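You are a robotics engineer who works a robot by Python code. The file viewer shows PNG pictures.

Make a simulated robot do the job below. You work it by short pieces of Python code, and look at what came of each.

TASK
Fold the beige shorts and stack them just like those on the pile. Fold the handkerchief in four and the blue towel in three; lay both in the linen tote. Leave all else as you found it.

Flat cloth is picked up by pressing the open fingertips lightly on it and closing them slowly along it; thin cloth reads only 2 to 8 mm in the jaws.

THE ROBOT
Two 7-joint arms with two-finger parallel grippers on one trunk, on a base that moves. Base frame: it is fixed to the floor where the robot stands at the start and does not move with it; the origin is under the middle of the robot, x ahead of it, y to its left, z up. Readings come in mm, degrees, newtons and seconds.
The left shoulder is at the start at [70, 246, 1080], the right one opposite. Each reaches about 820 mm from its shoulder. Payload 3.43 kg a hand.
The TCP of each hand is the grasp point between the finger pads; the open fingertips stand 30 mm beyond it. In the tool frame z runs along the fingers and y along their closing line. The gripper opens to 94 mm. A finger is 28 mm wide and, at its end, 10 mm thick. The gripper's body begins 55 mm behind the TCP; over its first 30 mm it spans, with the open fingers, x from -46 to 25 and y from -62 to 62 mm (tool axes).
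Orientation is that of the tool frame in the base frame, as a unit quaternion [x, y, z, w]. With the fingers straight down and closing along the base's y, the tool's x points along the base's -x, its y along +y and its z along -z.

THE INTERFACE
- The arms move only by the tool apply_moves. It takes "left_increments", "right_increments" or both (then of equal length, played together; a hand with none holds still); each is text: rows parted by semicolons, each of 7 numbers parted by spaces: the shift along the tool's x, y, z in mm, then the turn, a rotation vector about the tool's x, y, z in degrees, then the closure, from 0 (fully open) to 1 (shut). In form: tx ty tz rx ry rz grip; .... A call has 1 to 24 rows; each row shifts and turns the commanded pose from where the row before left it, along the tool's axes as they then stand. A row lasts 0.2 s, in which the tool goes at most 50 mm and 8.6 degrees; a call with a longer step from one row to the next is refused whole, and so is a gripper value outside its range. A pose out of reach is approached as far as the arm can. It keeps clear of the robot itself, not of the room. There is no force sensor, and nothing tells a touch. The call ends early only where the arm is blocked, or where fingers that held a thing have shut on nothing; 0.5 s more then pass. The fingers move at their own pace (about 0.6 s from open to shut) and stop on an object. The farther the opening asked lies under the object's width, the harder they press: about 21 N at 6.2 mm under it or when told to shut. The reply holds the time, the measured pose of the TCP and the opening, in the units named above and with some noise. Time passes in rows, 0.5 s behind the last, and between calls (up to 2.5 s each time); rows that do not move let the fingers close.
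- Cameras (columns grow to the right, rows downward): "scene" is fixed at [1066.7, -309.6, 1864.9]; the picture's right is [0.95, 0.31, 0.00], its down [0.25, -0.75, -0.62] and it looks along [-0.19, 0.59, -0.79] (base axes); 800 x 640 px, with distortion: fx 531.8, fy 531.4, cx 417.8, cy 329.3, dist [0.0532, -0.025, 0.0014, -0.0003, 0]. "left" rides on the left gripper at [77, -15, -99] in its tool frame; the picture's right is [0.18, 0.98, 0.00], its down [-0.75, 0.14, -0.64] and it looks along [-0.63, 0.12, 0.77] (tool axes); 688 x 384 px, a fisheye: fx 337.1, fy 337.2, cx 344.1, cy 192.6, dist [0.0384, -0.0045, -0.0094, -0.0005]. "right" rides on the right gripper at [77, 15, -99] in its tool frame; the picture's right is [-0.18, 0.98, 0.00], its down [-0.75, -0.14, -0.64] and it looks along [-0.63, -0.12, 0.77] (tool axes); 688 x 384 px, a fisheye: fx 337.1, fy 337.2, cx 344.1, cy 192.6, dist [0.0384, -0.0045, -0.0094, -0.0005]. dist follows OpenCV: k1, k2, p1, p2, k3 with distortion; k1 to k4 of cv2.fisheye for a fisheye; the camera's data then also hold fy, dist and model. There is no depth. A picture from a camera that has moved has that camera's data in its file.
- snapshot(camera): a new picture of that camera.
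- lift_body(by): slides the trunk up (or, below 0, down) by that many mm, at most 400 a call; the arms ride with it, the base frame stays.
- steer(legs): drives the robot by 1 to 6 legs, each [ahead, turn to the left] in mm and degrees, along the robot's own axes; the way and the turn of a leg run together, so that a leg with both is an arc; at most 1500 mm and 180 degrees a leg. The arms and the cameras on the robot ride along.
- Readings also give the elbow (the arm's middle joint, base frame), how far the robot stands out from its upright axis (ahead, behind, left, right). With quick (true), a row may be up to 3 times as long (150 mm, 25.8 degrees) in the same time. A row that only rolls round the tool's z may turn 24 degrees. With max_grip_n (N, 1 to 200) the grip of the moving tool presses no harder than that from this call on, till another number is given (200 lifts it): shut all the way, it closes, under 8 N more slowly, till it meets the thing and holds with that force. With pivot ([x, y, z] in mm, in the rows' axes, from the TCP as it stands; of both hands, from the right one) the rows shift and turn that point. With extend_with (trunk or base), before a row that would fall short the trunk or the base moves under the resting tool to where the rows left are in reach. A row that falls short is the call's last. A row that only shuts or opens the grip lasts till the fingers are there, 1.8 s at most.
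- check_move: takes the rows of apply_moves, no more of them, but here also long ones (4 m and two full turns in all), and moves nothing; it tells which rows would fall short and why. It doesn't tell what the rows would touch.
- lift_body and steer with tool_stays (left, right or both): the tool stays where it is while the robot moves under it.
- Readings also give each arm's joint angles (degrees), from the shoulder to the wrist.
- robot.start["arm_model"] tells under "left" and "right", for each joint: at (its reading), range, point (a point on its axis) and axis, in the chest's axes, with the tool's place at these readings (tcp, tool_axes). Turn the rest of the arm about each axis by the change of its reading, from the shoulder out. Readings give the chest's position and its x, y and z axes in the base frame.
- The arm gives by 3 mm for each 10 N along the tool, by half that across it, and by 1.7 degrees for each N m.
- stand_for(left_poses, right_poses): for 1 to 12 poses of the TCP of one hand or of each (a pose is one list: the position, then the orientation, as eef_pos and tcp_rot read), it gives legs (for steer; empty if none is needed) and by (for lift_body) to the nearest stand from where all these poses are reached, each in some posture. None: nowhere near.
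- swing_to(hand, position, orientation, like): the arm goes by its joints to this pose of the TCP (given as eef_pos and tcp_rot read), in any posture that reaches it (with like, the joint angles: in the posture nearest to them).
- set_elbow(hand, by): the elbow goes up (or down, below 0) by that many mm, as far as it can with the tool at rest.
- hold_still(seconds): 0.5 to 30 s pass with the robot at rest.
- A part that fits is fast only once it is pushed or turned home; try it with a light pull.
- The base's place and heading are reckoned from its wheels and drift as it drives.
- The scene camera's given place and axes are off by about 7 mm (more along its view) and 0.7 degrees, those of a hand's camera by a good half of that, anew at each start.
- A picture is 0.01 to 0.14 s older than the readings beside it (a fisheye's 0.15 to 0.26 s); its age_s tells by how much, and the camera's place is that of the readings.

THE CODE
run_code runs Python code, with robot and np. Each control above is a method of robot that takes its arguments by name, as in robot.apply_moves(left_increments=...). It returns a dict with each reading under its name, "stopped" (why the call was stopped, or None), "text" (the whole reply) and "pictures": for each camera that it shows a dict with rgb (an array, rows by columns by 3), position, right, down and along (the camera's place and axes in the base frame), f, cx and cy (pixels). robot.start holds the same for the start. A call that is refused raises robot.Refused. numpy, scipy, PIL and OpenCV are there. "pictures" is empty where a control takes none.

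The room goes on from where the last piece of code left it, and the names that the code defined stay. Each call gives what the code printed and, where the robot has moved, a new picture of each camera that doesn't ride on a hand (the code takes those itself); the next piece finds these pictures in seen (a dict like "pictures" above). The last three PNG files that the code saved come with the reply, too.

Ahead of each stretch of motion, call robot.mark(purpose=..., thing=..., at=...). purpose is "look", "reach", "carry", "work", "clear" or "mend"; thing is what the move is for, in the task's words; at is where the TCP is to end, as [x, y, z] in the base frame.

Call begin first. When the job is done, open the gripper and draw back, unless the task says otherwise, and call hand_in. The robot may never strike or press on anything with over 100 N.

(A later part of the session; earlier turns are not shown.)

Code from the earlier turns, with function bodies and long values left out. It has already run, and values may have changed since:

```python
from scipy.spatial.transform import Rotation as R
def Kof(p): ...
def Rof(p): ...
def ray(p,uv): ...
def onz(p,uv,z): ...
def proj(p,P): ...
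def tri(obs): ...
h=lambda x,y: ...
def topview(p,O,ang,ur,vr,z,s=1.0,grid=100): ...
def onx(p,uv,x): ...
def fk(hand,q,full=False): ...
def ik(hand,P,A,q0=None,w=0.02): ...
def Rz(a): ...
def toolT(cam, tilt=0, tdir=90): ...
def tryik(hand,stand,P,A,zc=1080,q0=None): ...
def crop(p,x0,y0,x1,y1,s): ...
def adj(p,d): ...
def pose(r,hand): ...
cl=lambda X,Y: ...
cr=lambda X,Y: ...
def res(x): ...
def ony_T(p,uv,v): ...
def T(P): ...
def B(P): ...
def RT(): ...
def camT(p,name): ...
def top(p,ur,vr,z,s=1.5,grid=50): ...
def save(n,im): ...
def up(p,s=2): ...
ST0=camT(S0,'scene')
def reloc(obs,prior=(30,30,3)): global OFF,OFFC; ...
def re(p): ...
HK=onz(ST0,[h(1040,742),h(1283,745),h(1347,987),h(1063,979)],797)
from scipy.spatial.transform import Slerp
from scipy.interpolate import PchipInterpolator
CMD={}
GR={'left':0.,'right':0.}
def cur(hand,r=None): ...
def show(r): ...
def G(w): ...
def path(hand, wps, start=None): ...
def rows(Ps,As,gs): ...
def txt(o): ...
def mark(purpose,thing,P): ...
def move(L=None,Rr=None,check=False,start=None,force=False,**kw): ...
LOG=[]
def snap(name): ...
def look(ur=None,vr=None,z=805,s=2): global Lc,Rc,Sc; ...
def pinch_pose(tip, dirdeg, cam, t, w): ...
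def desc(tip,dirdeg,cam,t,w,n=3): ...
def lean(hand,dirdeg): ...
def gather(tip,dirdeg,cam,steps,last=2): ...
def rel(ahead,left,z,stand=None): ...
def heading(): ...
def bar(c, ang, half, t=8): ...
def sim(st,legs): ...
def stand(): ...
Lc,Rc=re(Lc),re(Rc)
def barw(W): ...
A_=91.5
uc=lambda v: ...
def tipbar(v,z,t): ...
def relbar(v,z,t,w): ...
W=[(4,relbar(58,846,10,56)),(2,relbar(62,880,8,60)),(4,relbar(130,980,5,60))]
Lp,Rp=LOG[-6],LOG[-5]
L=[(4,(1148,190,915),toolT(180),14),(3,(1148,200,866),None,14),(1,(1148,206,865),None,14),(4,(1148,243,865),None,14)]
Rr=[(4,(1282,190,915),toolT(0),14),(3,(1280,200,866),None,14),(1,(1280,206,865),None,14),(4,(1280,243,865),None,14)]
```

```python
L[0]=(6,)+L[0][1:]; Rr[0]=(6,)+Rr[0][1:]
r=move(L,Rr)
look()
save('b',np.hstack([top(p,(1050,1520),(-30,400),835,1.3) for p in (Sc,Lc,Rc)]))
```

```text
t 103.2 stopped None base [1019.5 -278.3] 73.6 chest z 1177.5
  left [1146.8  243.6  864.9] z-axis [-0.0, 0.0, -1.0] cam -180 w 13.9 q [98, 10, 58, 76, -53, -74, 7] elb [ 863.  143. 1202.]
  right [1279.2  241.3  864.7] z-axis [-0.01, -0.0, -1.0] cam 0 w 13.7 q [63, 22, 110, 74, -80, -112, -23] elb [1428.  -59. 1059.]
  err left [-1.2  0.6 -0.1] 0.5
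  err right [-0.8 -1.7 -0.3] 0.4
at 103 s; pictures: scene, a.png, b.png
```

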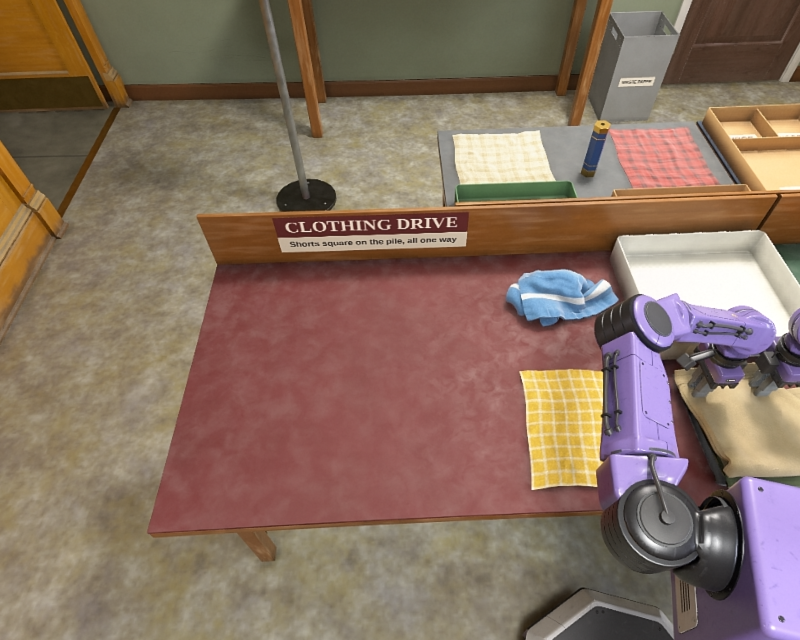

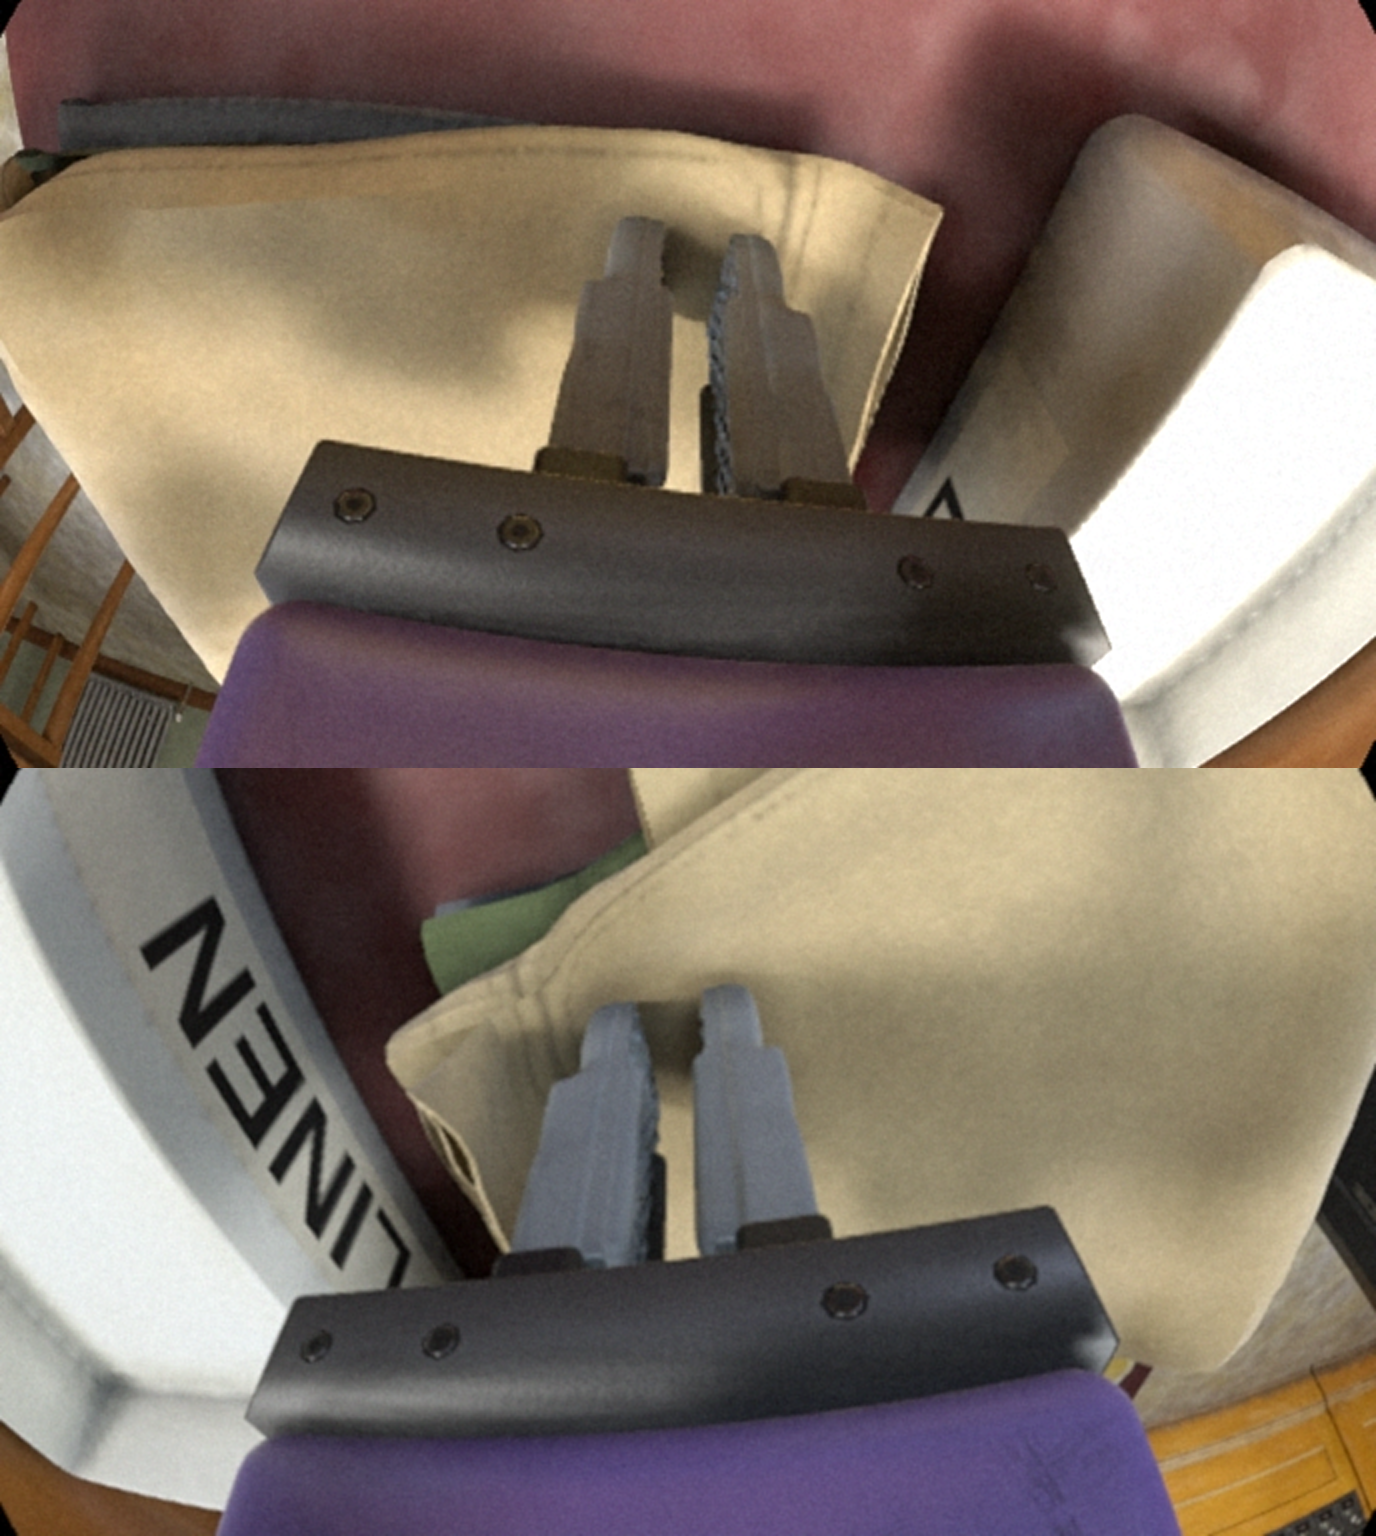

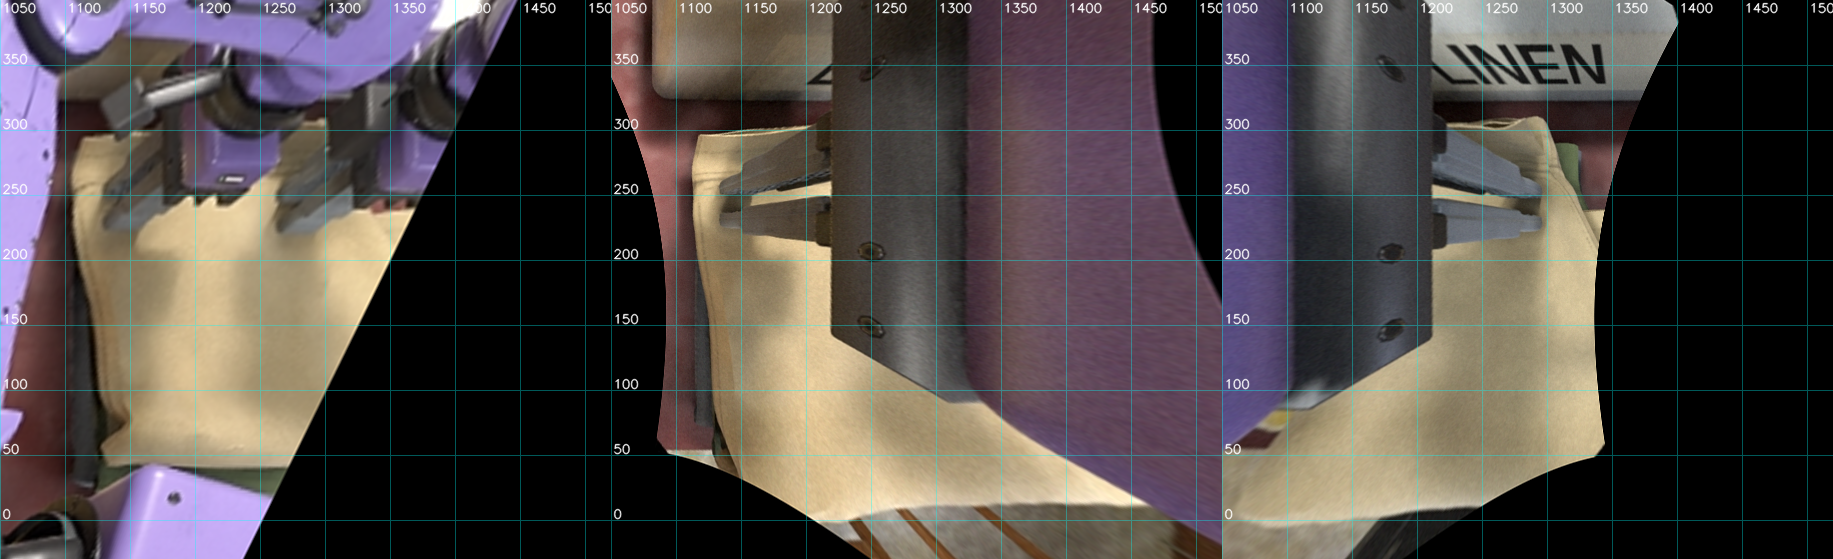

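```python
mark('work','beige shorts',(1340,55,930))
L=[(3,(1148,238,915),None,14),(5,(1175,70,935),None,14)]
Rr=[(3,(1282,238,915),None,14),(5,(1345,70,935),None,14)]
r=move(L,Rr)
look()
save('b',np.hstack([top(p,(1050,1520),(-30,400),835,1.3) for p in (Sc,Lc,Rc)]))
save('c',crop(Sc,660,340,800,490,7))
```

```text
Traceback (most recent call last):
  File "code52", line 5, in <module>
    r=move(L,Rr)
  File "code24", line 12, in move
    r=robot.apply_moves(**a,**kw)
Refused: row 8 steps farther than a row can; nothing moved
at 103 s; pictures: scene
```

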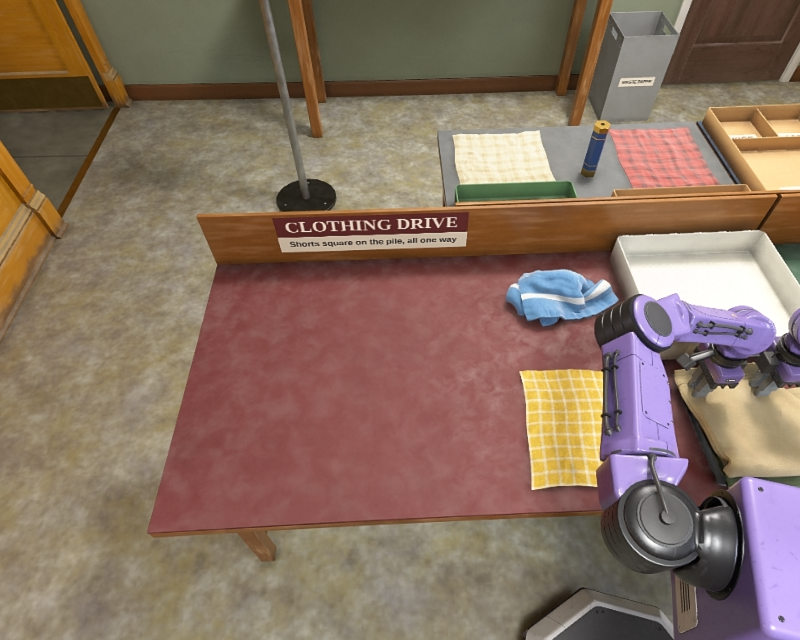

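```python
from scipy.interpolate import CubicHermiteSpline
def path(hand,wps,start=None):
    p,A=start or cur(hand); ts=[0]; ps=[p]; As=[A]; gs=[GR[hand]]
    for n,P,Q,w in wps:
        ts.append(ts[-1]+n); ps.append(ps[-1] if P is None else np.array(P,float)); As.append(As[-1] if Q is None else Q); gs.append(gs[-1] if w is None else G(w))
    t=np.arange(ts[-1]+1); ps=np.array(ps); d=np.diff(ps,axis=0)/np.diff(ts)[:,None]
    dv=PchipInterpolator(ts,ps).derivative()(ts) if len(ts)>2 else np.zeros((2,3))
    dv[0]=.6*d[0]; dv[-1]=.6*d[-1]
    return CubicHermiteSpline(ts,ps,dv)(t),Slerp(ts,R.from_matrix(As))(t).as_matrix(),np.interp(t,ts,gs)
_move=move
def move(L=None,Rr=None,start=None,**kw):
    W={'left':L and list(L),'right':Rr and list(Rr)}
    for it in range(30):
        bad=None
        for hand,w in W.items():
            if not w: continue
            st=(start or {}).get(hand) if isinstance(start,dict) or start is None else CMD[hand]
            o=rows(*path(hand,w,st)); rot=np.linalg.norm(o[:,3:6],axis=1)
            b=np.where((np.linalg.norm(o[:,:3],axis=1)>49)|(rot>8.5))[0]
            if len(b): bad=b[0]; break
        if bad is None: break
        for w in W.values():
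            if w: k=int(np.searchsorted(np.cumsum([x[0] for x in w]),bad+1)); w[k]=(w[k][0]+1,)+tuple(w[k][1:])
    return _move(W['left'],W['right'],start=start,**kw)
r=move(L,Rr)
look()
save('b',np.hstack([top(p,(1050,1520),(-30,400),835,1.3) for p in (Sc,Lc,Rc)]))
save('c',crop(Sc,660,340,800,490,7))
```

```text
t 106.4 stopped None base [1019.5 -278.3] 73.6 chest z 1176.7
  left [1175.1   70.5  935.3] z-axis [-0.0, 0.0, -1.0] cam 180 w 13.9 q [113, 5, 62, 105, -51, -72, 35] elb [ 881.  120. 1280.]
  right [1344.8   71.   934.8] z-axis [-0.01, -0.0, -1.0] cam 0 w 13.7 q [60, 59, 113, 121, -65, -117, -9] elb [1547. -197. 1102.]
  err left [0.1 0.5 0.3] 0.4
  err right [-0.2  1.  -0.2] 0.0
at 106 s; pictures: scene, a.png, b.png, c.png
```

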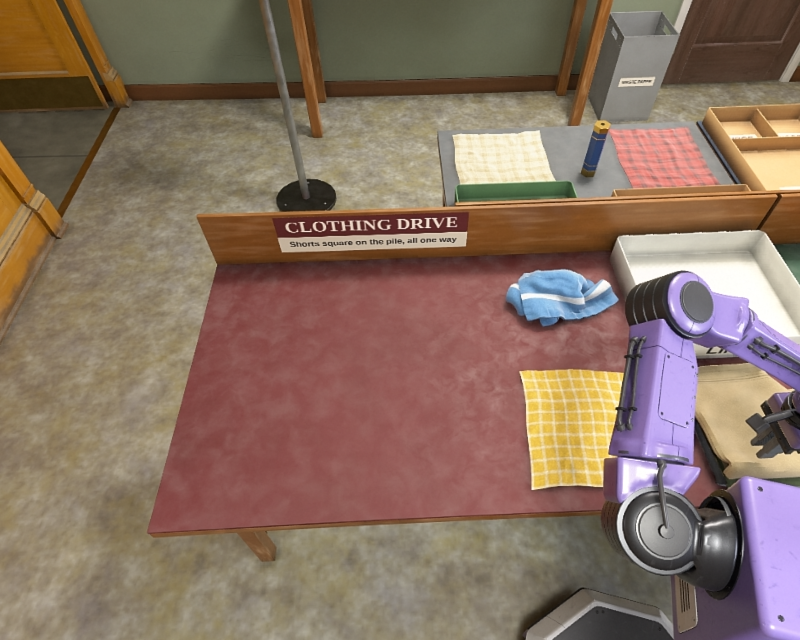

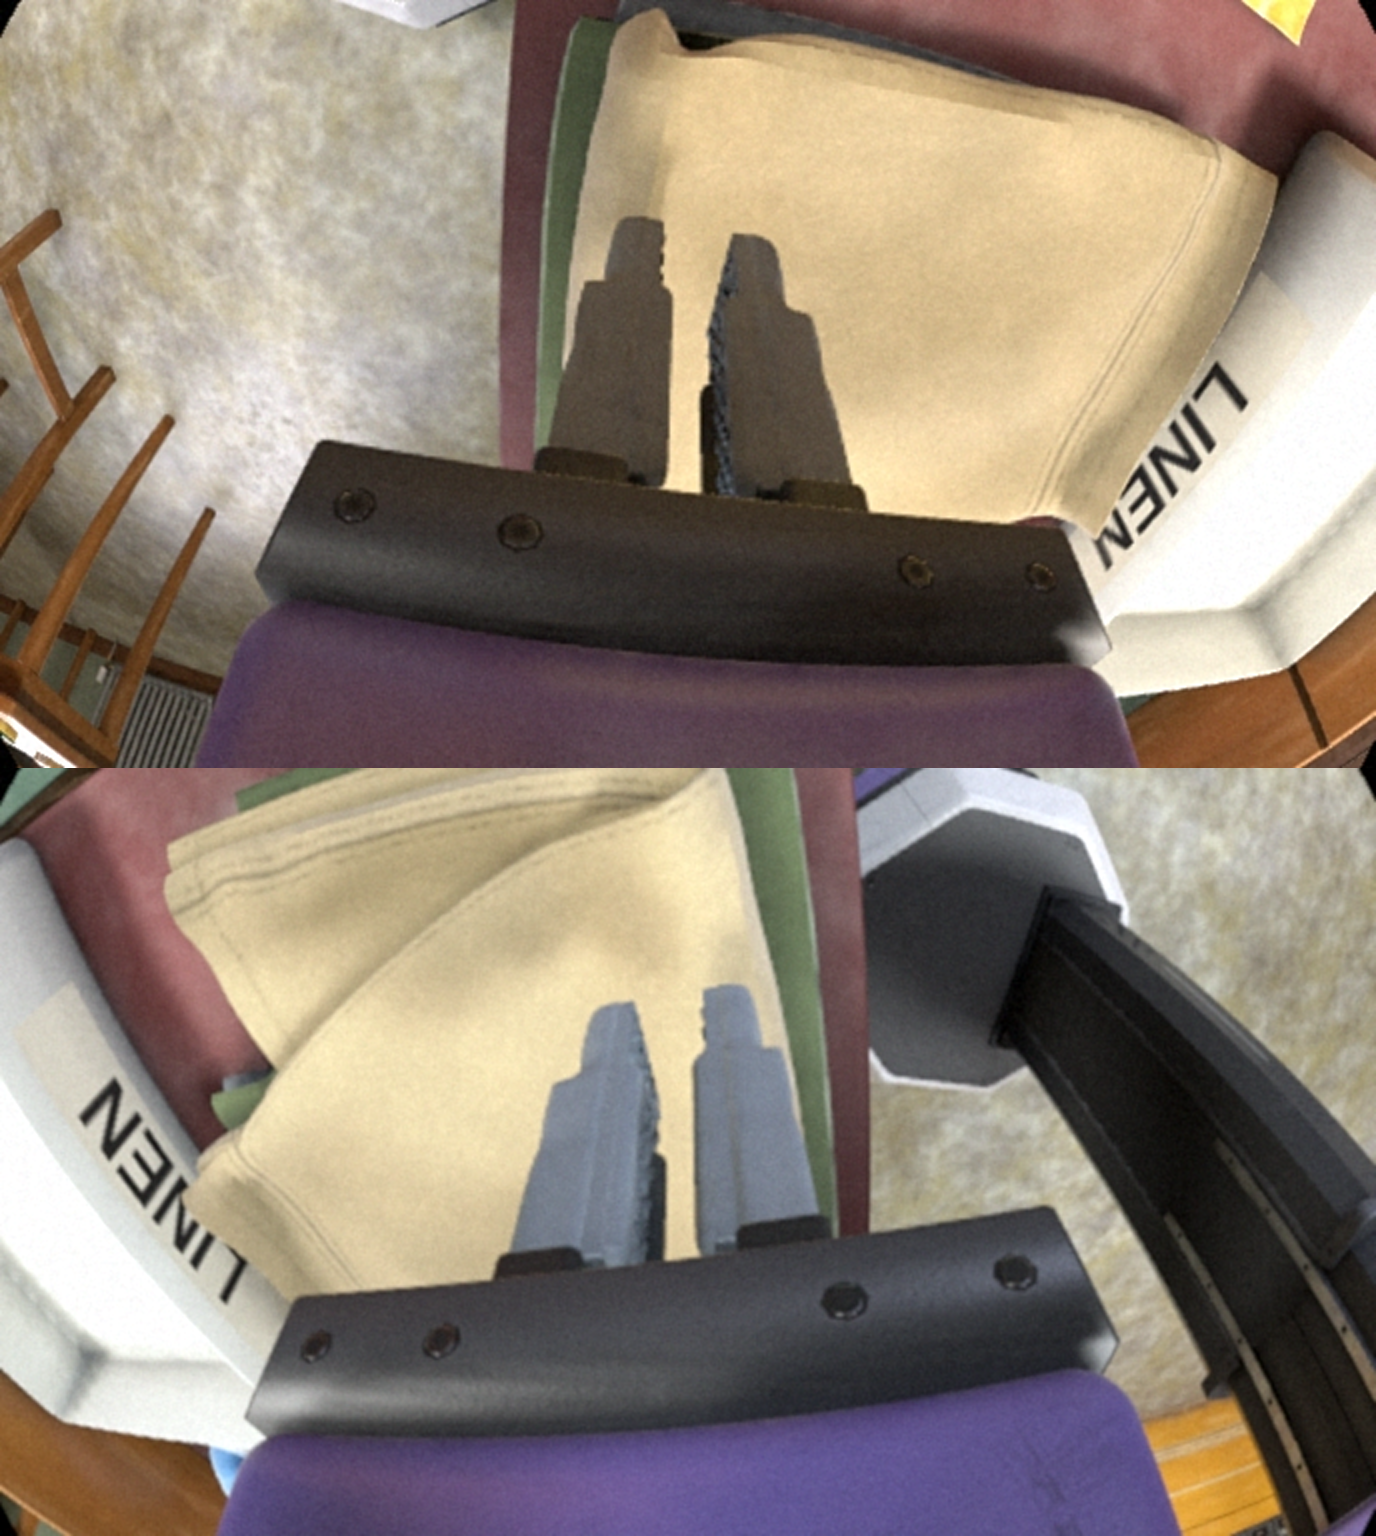

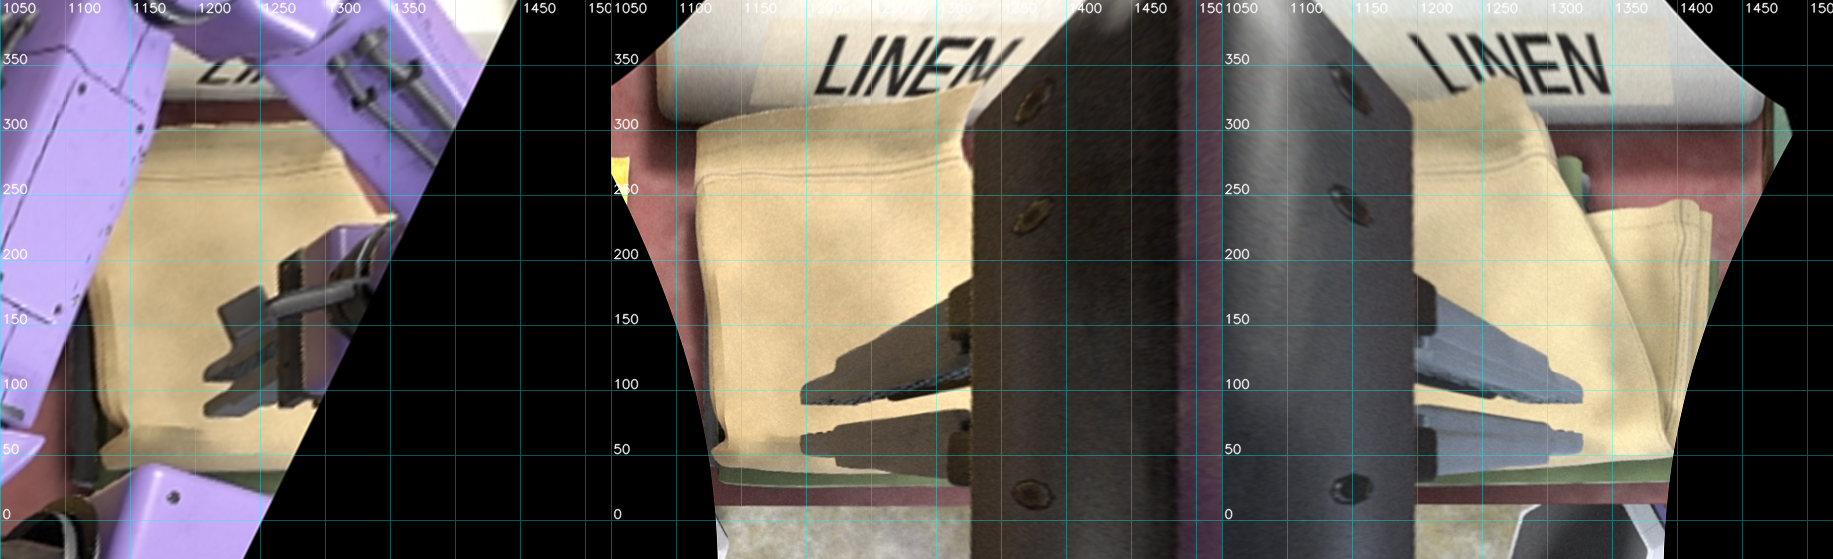

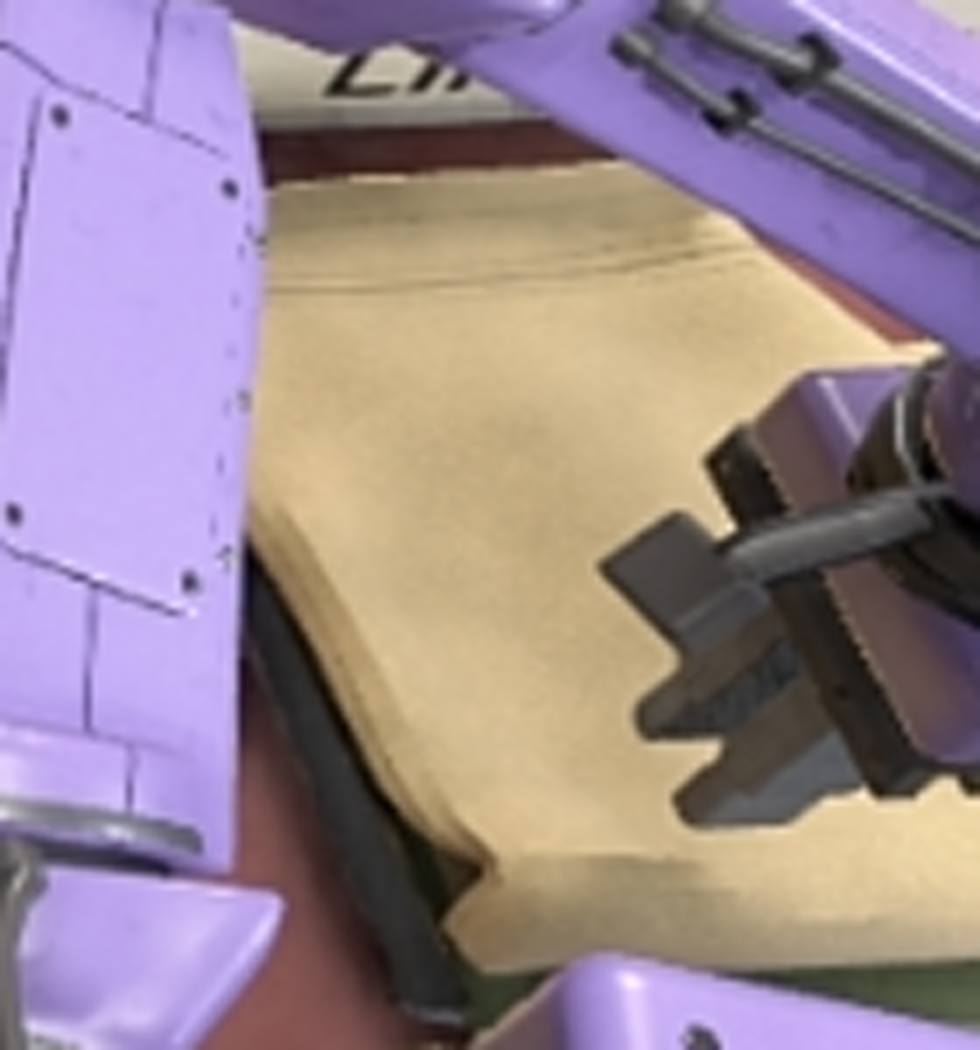

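```python
mark('work','beige shorts',(1345,56,866))
L=[(3,(1170,62,885),None,14),(2,(1170,56,867),None,14),(2,None,None,14)]
Rr=[(3,(1345,66,885),None,14),(2,(1345,60,867),None,14),(2,None,None,14)]
r=move(L,Rr)
look()
save('c',crop(Sc,660,340,800,490,7))
```

```text
t 107.9 stopped None base [1019.5 -278.3] 73.6 chest z 1178.2
  left [1170.5   55.2  869.3] z-axis [-0.0, 0.0, -1.0] cam 180 w 13.9 q [107, 1, 56, 104, -61, -64, 38] elb [ 901.  124. 1248.]
  right [1345.    59.6  868.5] z-axis [-0.01, -0.0, -1.0] cam 0 w 13.9 q [51, 59, 112, 120, -78, -107, -16] elb [1543. -211. 1079.]
  err left [ 0.5 -0.8  2.3] 0.2
  err right [-0.  -0.4  1.5] 0.0
at 108 s; pictures: scene, a.png, c.png
```

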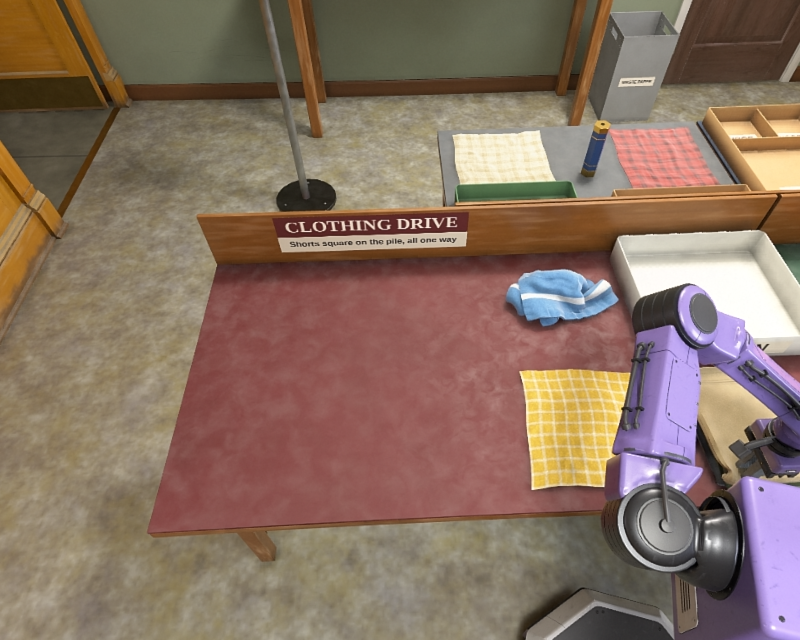

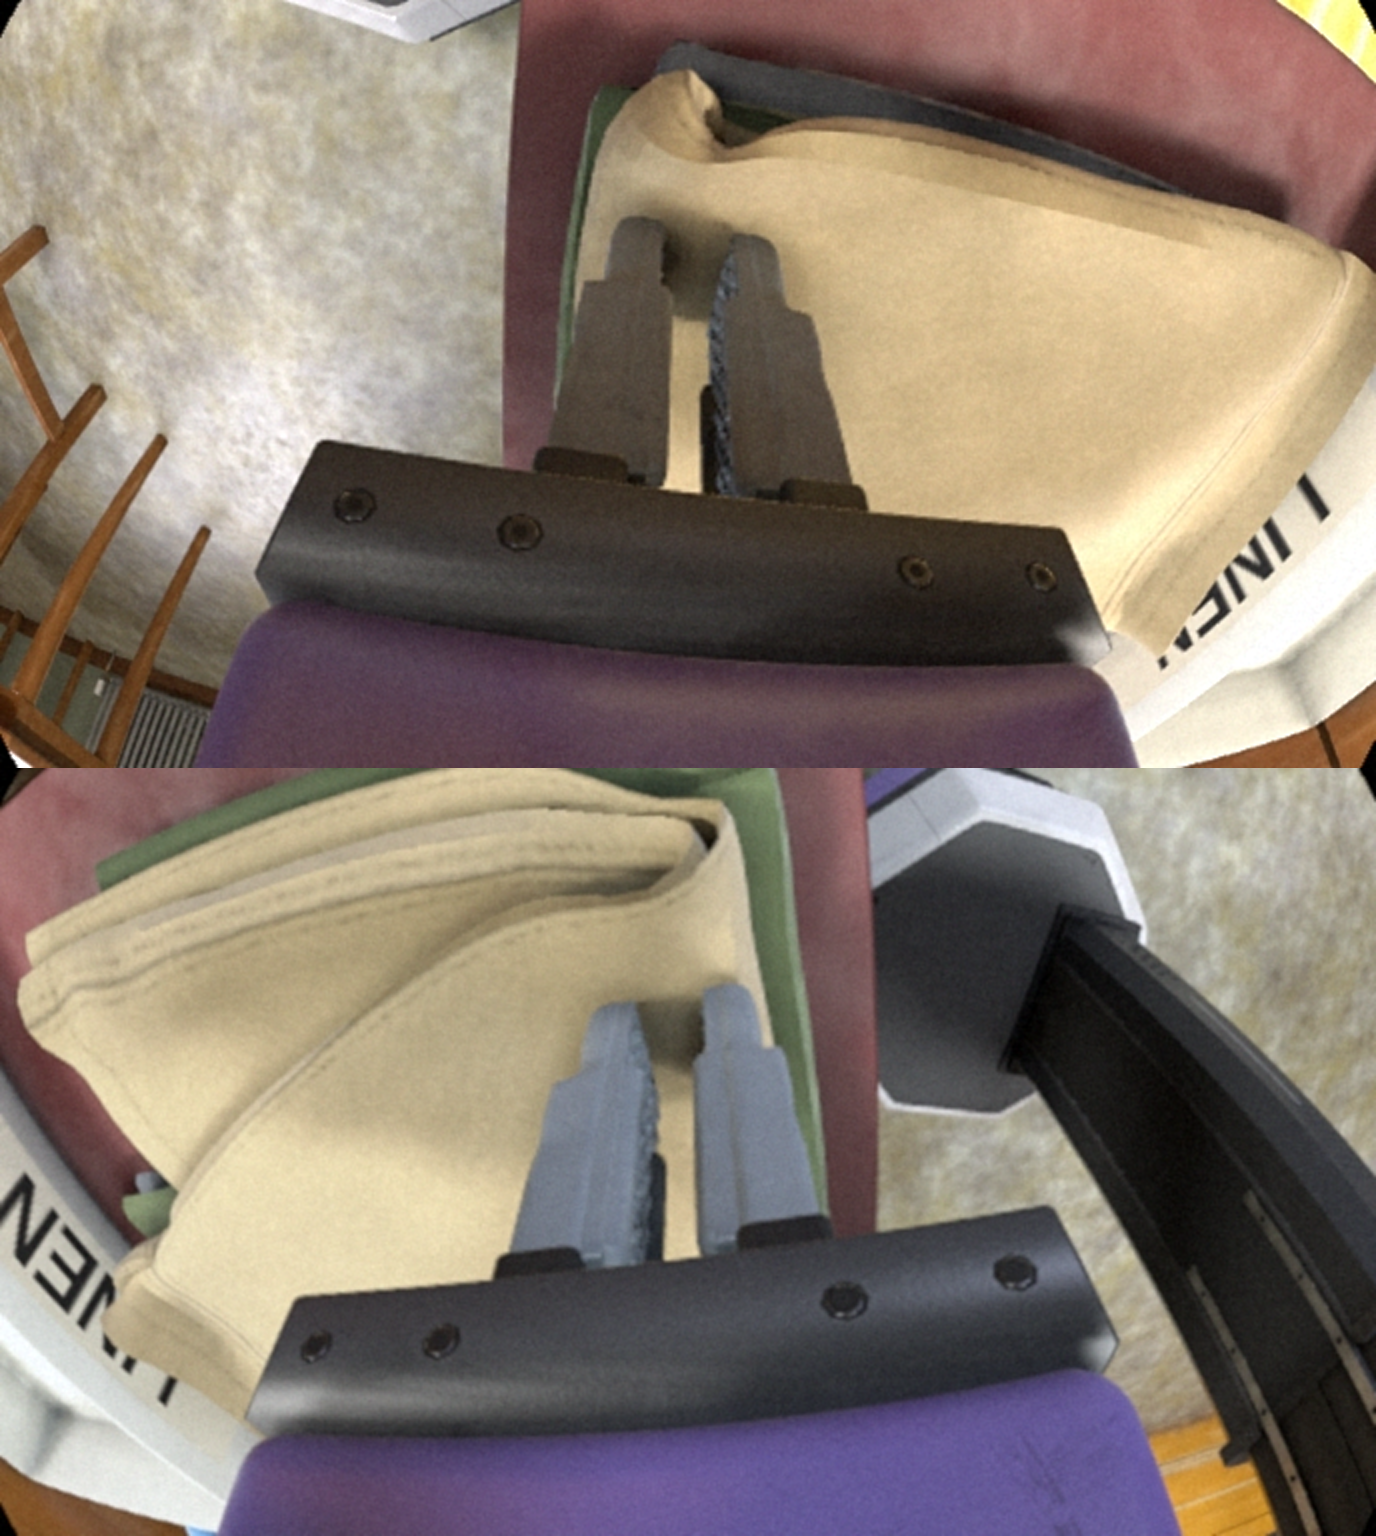

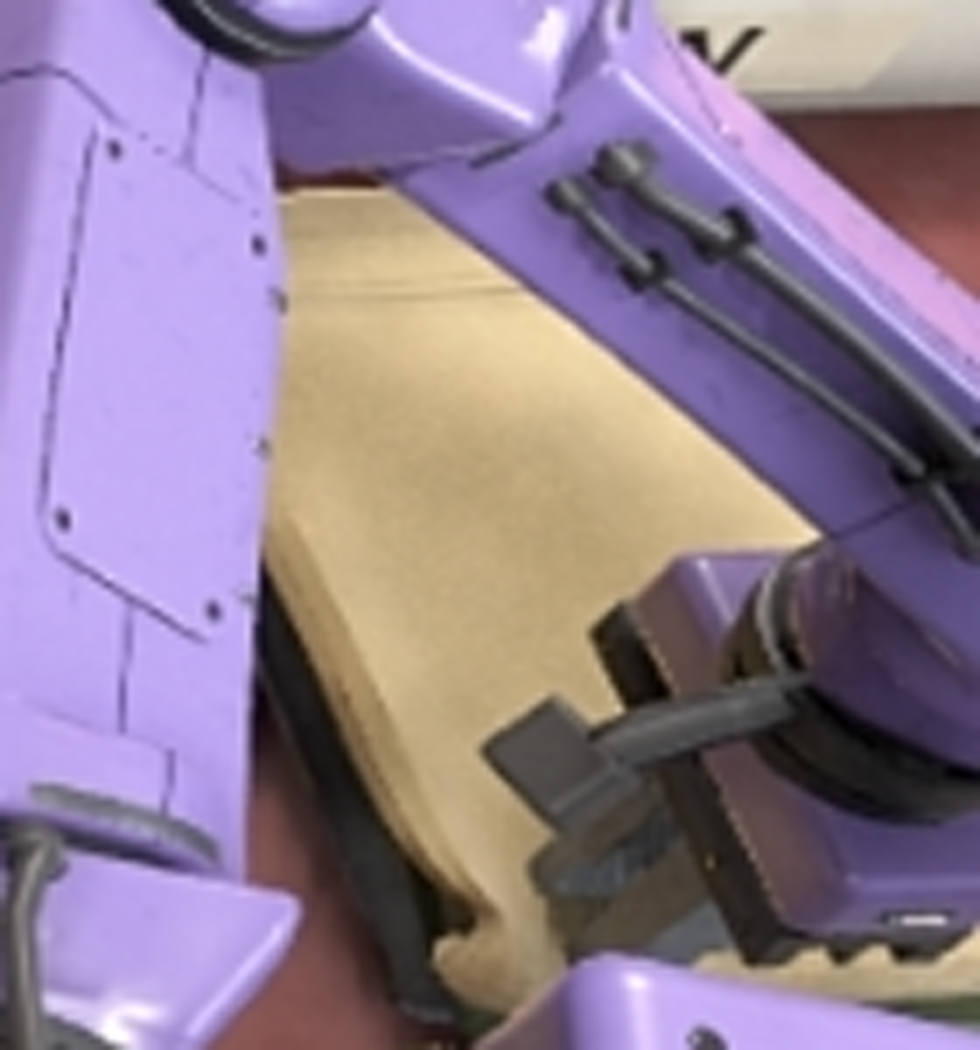

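```python
mark('clear','beige shorts',(1290,70,975))
L=[(2,(1168,58,915),None,20),(6,(1040,270,975),toolT(135),36)]
Rr=[(2,(1343,60,915),None,20),(6,(1170,90,975),toolT(-45),36)]
r=move(L,Rr,start='cmd')
look()
save('c',np.hstack([top(p,(1050,1520),(-30,400),835,1.3) for p in (Sc,Lc,Rc)]))
mark('reach','handkerchief',(1050,120,975))
r=robot.steer(legs=[[0,17]]); show(r)
look()
save('b',np.hstack([top(p,(700,1150),(-30,400),797,1.3) for p in (ST0,Lc,Rc)]))
```

```text
t 110.5 stopped None base [1019.5 -278.3] 73.6 chest z 1177.0
  left [1038.8  269.5  975.2] z-axis [0.0, -0.0, -1.0] cam 135 w 37.0 q [107, 34, 67, 93, -50, -90, -37] elb [ 739.  135. 1239.]
  right [1170.2   89.7  974.6] z-axis [0.01, -0.0, -1.0] cam -45 w 37.0 q [79, 30, 98, 115, -57, -120, 64] elb [1466.  -62. 1130.]
  err left [-1.2 -0.5  0.2] 0.4
  err right [ 0.2 -0.3 -0.4] 0.5
t 112.3 stopped None base [1021.  -280.1] 90.6 chest z 1177.0
  left [877.4 250.7 974.9] z-axis [0.01, -0.0, -1.0] cam 152 w 37.0 q [107, 34, 67, 93, -50, -90, -37] elb [ 631.   34. 1239.]
  right [1055.1  117.   974.1] z-axis [0.01, 0.0, -1.0] cam -28 w 37.0 q [79, 30, 98, 115, -57, -120, 63] elb [1383.   58. 1130.]
at 112 s; pictures: scene, c.png, a.png, b.png
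```

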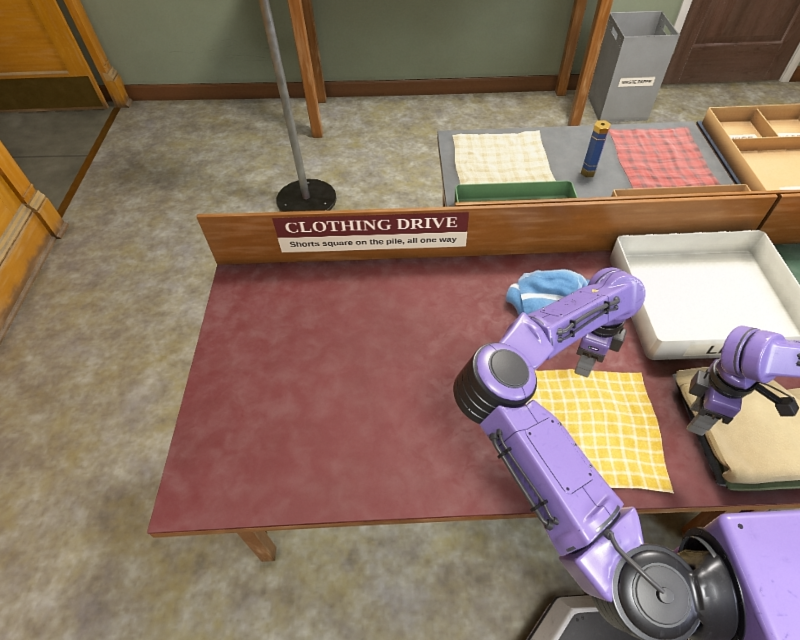

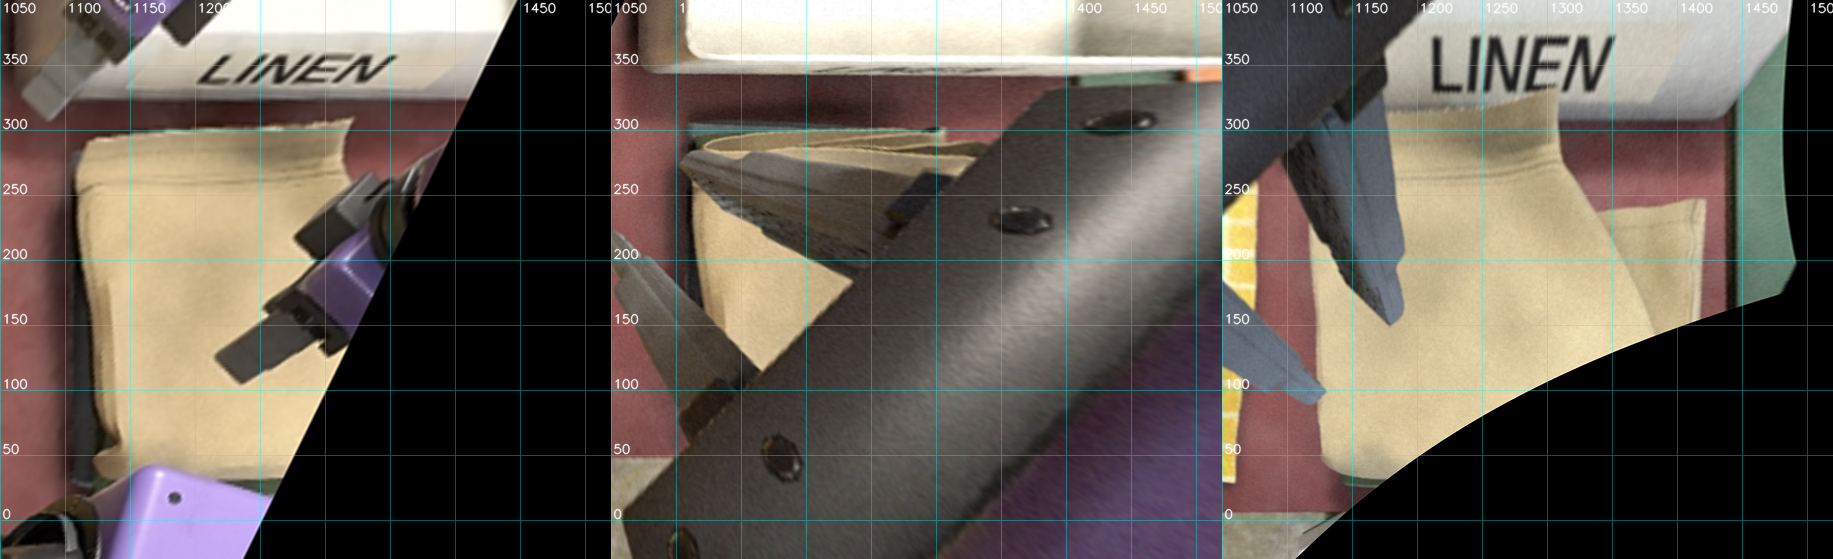

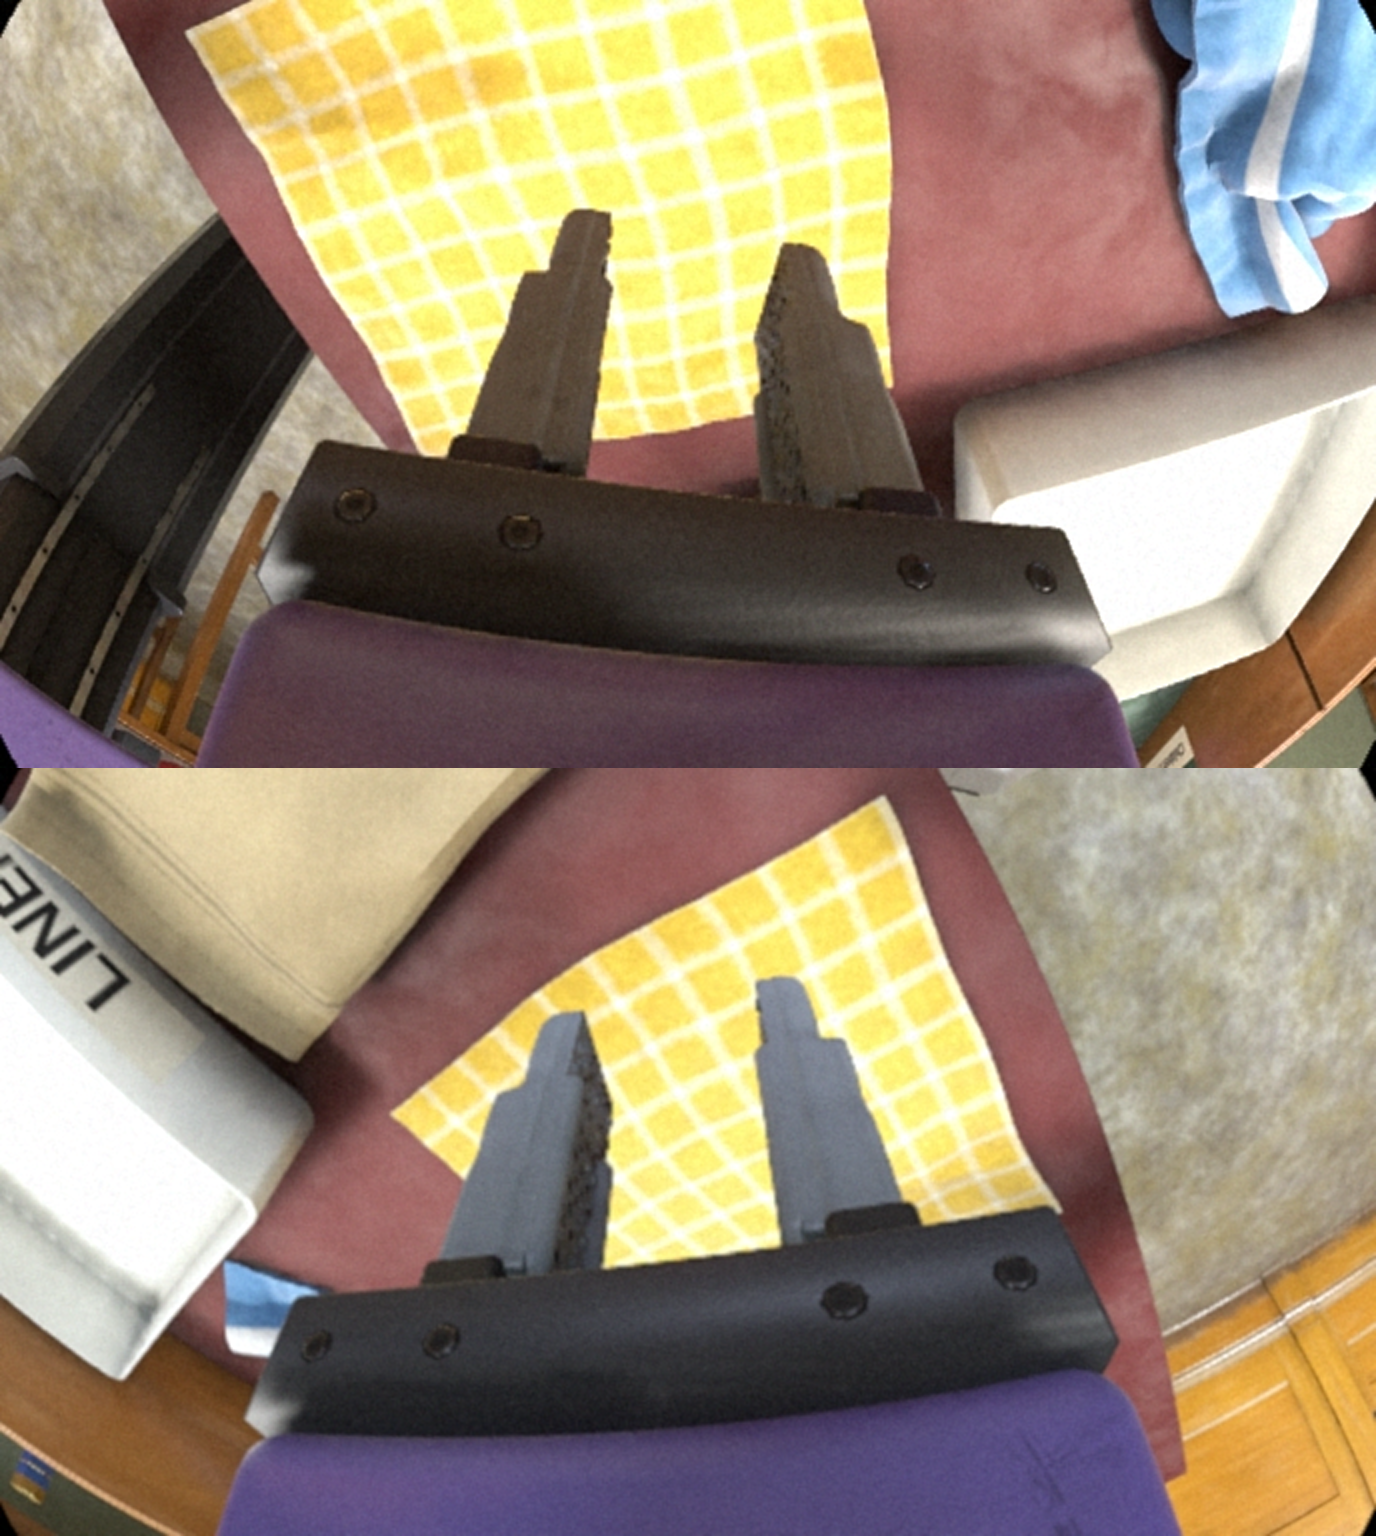

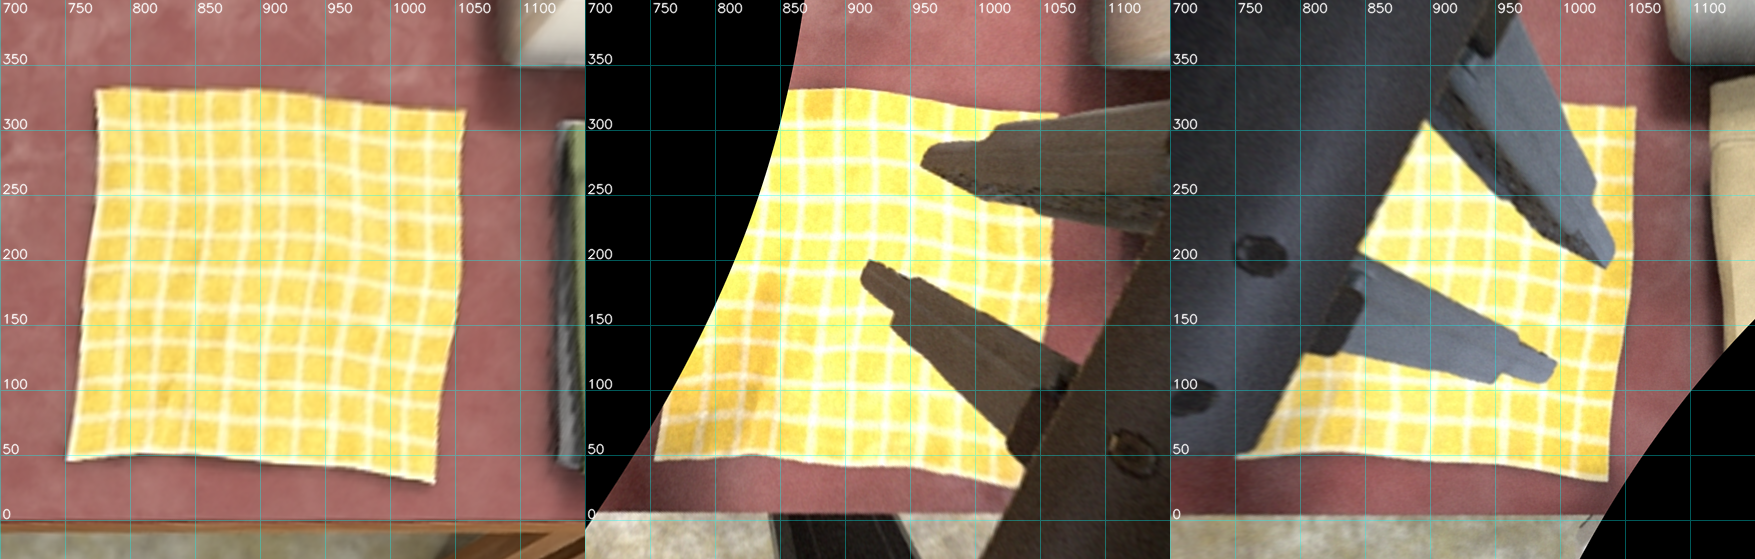

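```python
reloc([(Lc,h(186,32),HK[3]),(Lc,h(893,386),HK[1]),(Rc,h(886,28),HK[2]),(Rc,h(391,345),HK[1]),(Rc,h(1061,444),HK[3])],prior=(5,5,1))
D=-4.5; dv=Rz(D)@[1,0,0]
eL=np.array([774,313,0.]); eR=np.array([753.5,63,0.])
tL=eL+37*dv+[0,0,798.5]; tR=eR+37*dv+[0,0,798.5]
pL,AL=pinch_pose(tL+[0,0,35],D,D+90,0,34); pR,AR=pinch_pose(tR+[0,0,35],D,D-90,0,34)
mark('reach','handkerchief',pR)
r=move([(6,pL+[15,-10,45],toolT(D+100),34),(3,pL,AL,34)],[(6,pR+[50,10,50],toolT(D-80),34),(3,pR,AR,34)])
look()
save('b',np.hstack([top(p,(700,950),(0,400),800,2.5) for p in (Sc,Lc,Rc)]))
```

```text
OFF [10.22, -55.13, -2.27] res [ 0.1 -0.8  1.6 -2.9  0.7 -0.2 -0.6 -1.5  0.3 -1.2 -0.4 -0.2 -0.1]
Traceback (most recent call last):
  File "code56", line 8, in <module>
    r=move([(6,pL+[15,-10,45],toolT(D+100),34),(3,pL,AL,34)],[(6,pR+[50,10,50],toolT(D-80),34),(3,pR,AR,34)])
  File "code53", line 25, in move
    return _move(W['left'],W['right'],start=start,**kw)
  File "code24", line 11, in move
    if 'every row is in reach' not in c and not force: raise RuntimeError(c)
                                                       ^^^^^^^^^^^^^^^^^^^^^
RuntimeError: right hand would fall short: row 9, 10 (row 9: the arm would meet the robot's body; short by 5.0 mm and 1.0 degrees; no clear posture reaches the last pose from here; it does with the tool turned by [-14.0, 7.0, 0.0] degrees about the base axes; with extend_with the robot looks for a place from which the rows are in reach)
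at 112 s; pictures: scene
```

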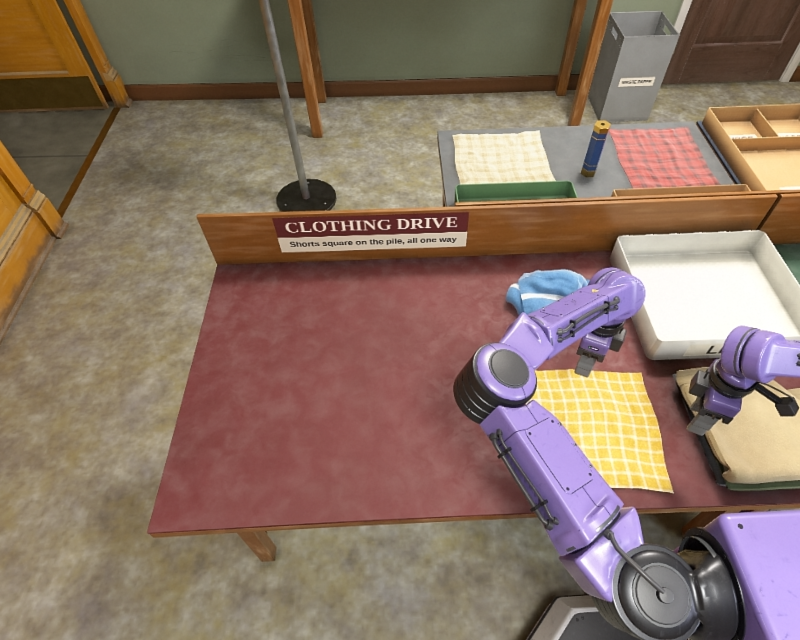

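```python
D=-93.; dv=Rz(D)@[1,0,0]
eL=np.array([791,331,0.]); eR=np.array([1041,315.5,0.])
tL=eL+37*dv+[0,0,798.5]; tR=eR+37*dv+[0,0,798.5]
pL,AL=pinch_pose(tL+[0,0,35],D,177,0,34); pR,AR=pinch_pose(tR+[0,0,35],D,-3,0,34)
mark('reach','handkerchief',pR)
r=move([(4,pL+[15,-10,45],toolT(172),34),(3,pL,AL,34)],[(4,pR+[0,-30,50],toolT(-8),34),(3,pR,AR,34)])
look()
save('b',np.hstack([top(Lc,(740,900),(220,380),800,4,20),top(Rc,(930,1090),(220,380),800,4,20)]))
```

```text
t 114.4 stopped None base [1018.8 -281.3] 90.6 chest z 1176.7
  left [789.7 310.8 863.1] z-axis [0.0, -0.0, -1.0] cam 177 w 33.8 q [95, 33, 61, 73, -55, -78, -36] elb [ 633.   44. 1184.]
  right [1040.4  295.2  863.1] z-axis [0.0, 0.0, -1.0] cam -3 w 34.1 q [66, 10, 107, 64, -82, -110, -1] elb [1283.   63. 1066.]
  err left [-0.3 -0.2 -0.4] 0.2
  err right [ 0.5 -0.3 -0.4] 0.3
at 114 s; pictures: scene, a.png, b.png
```

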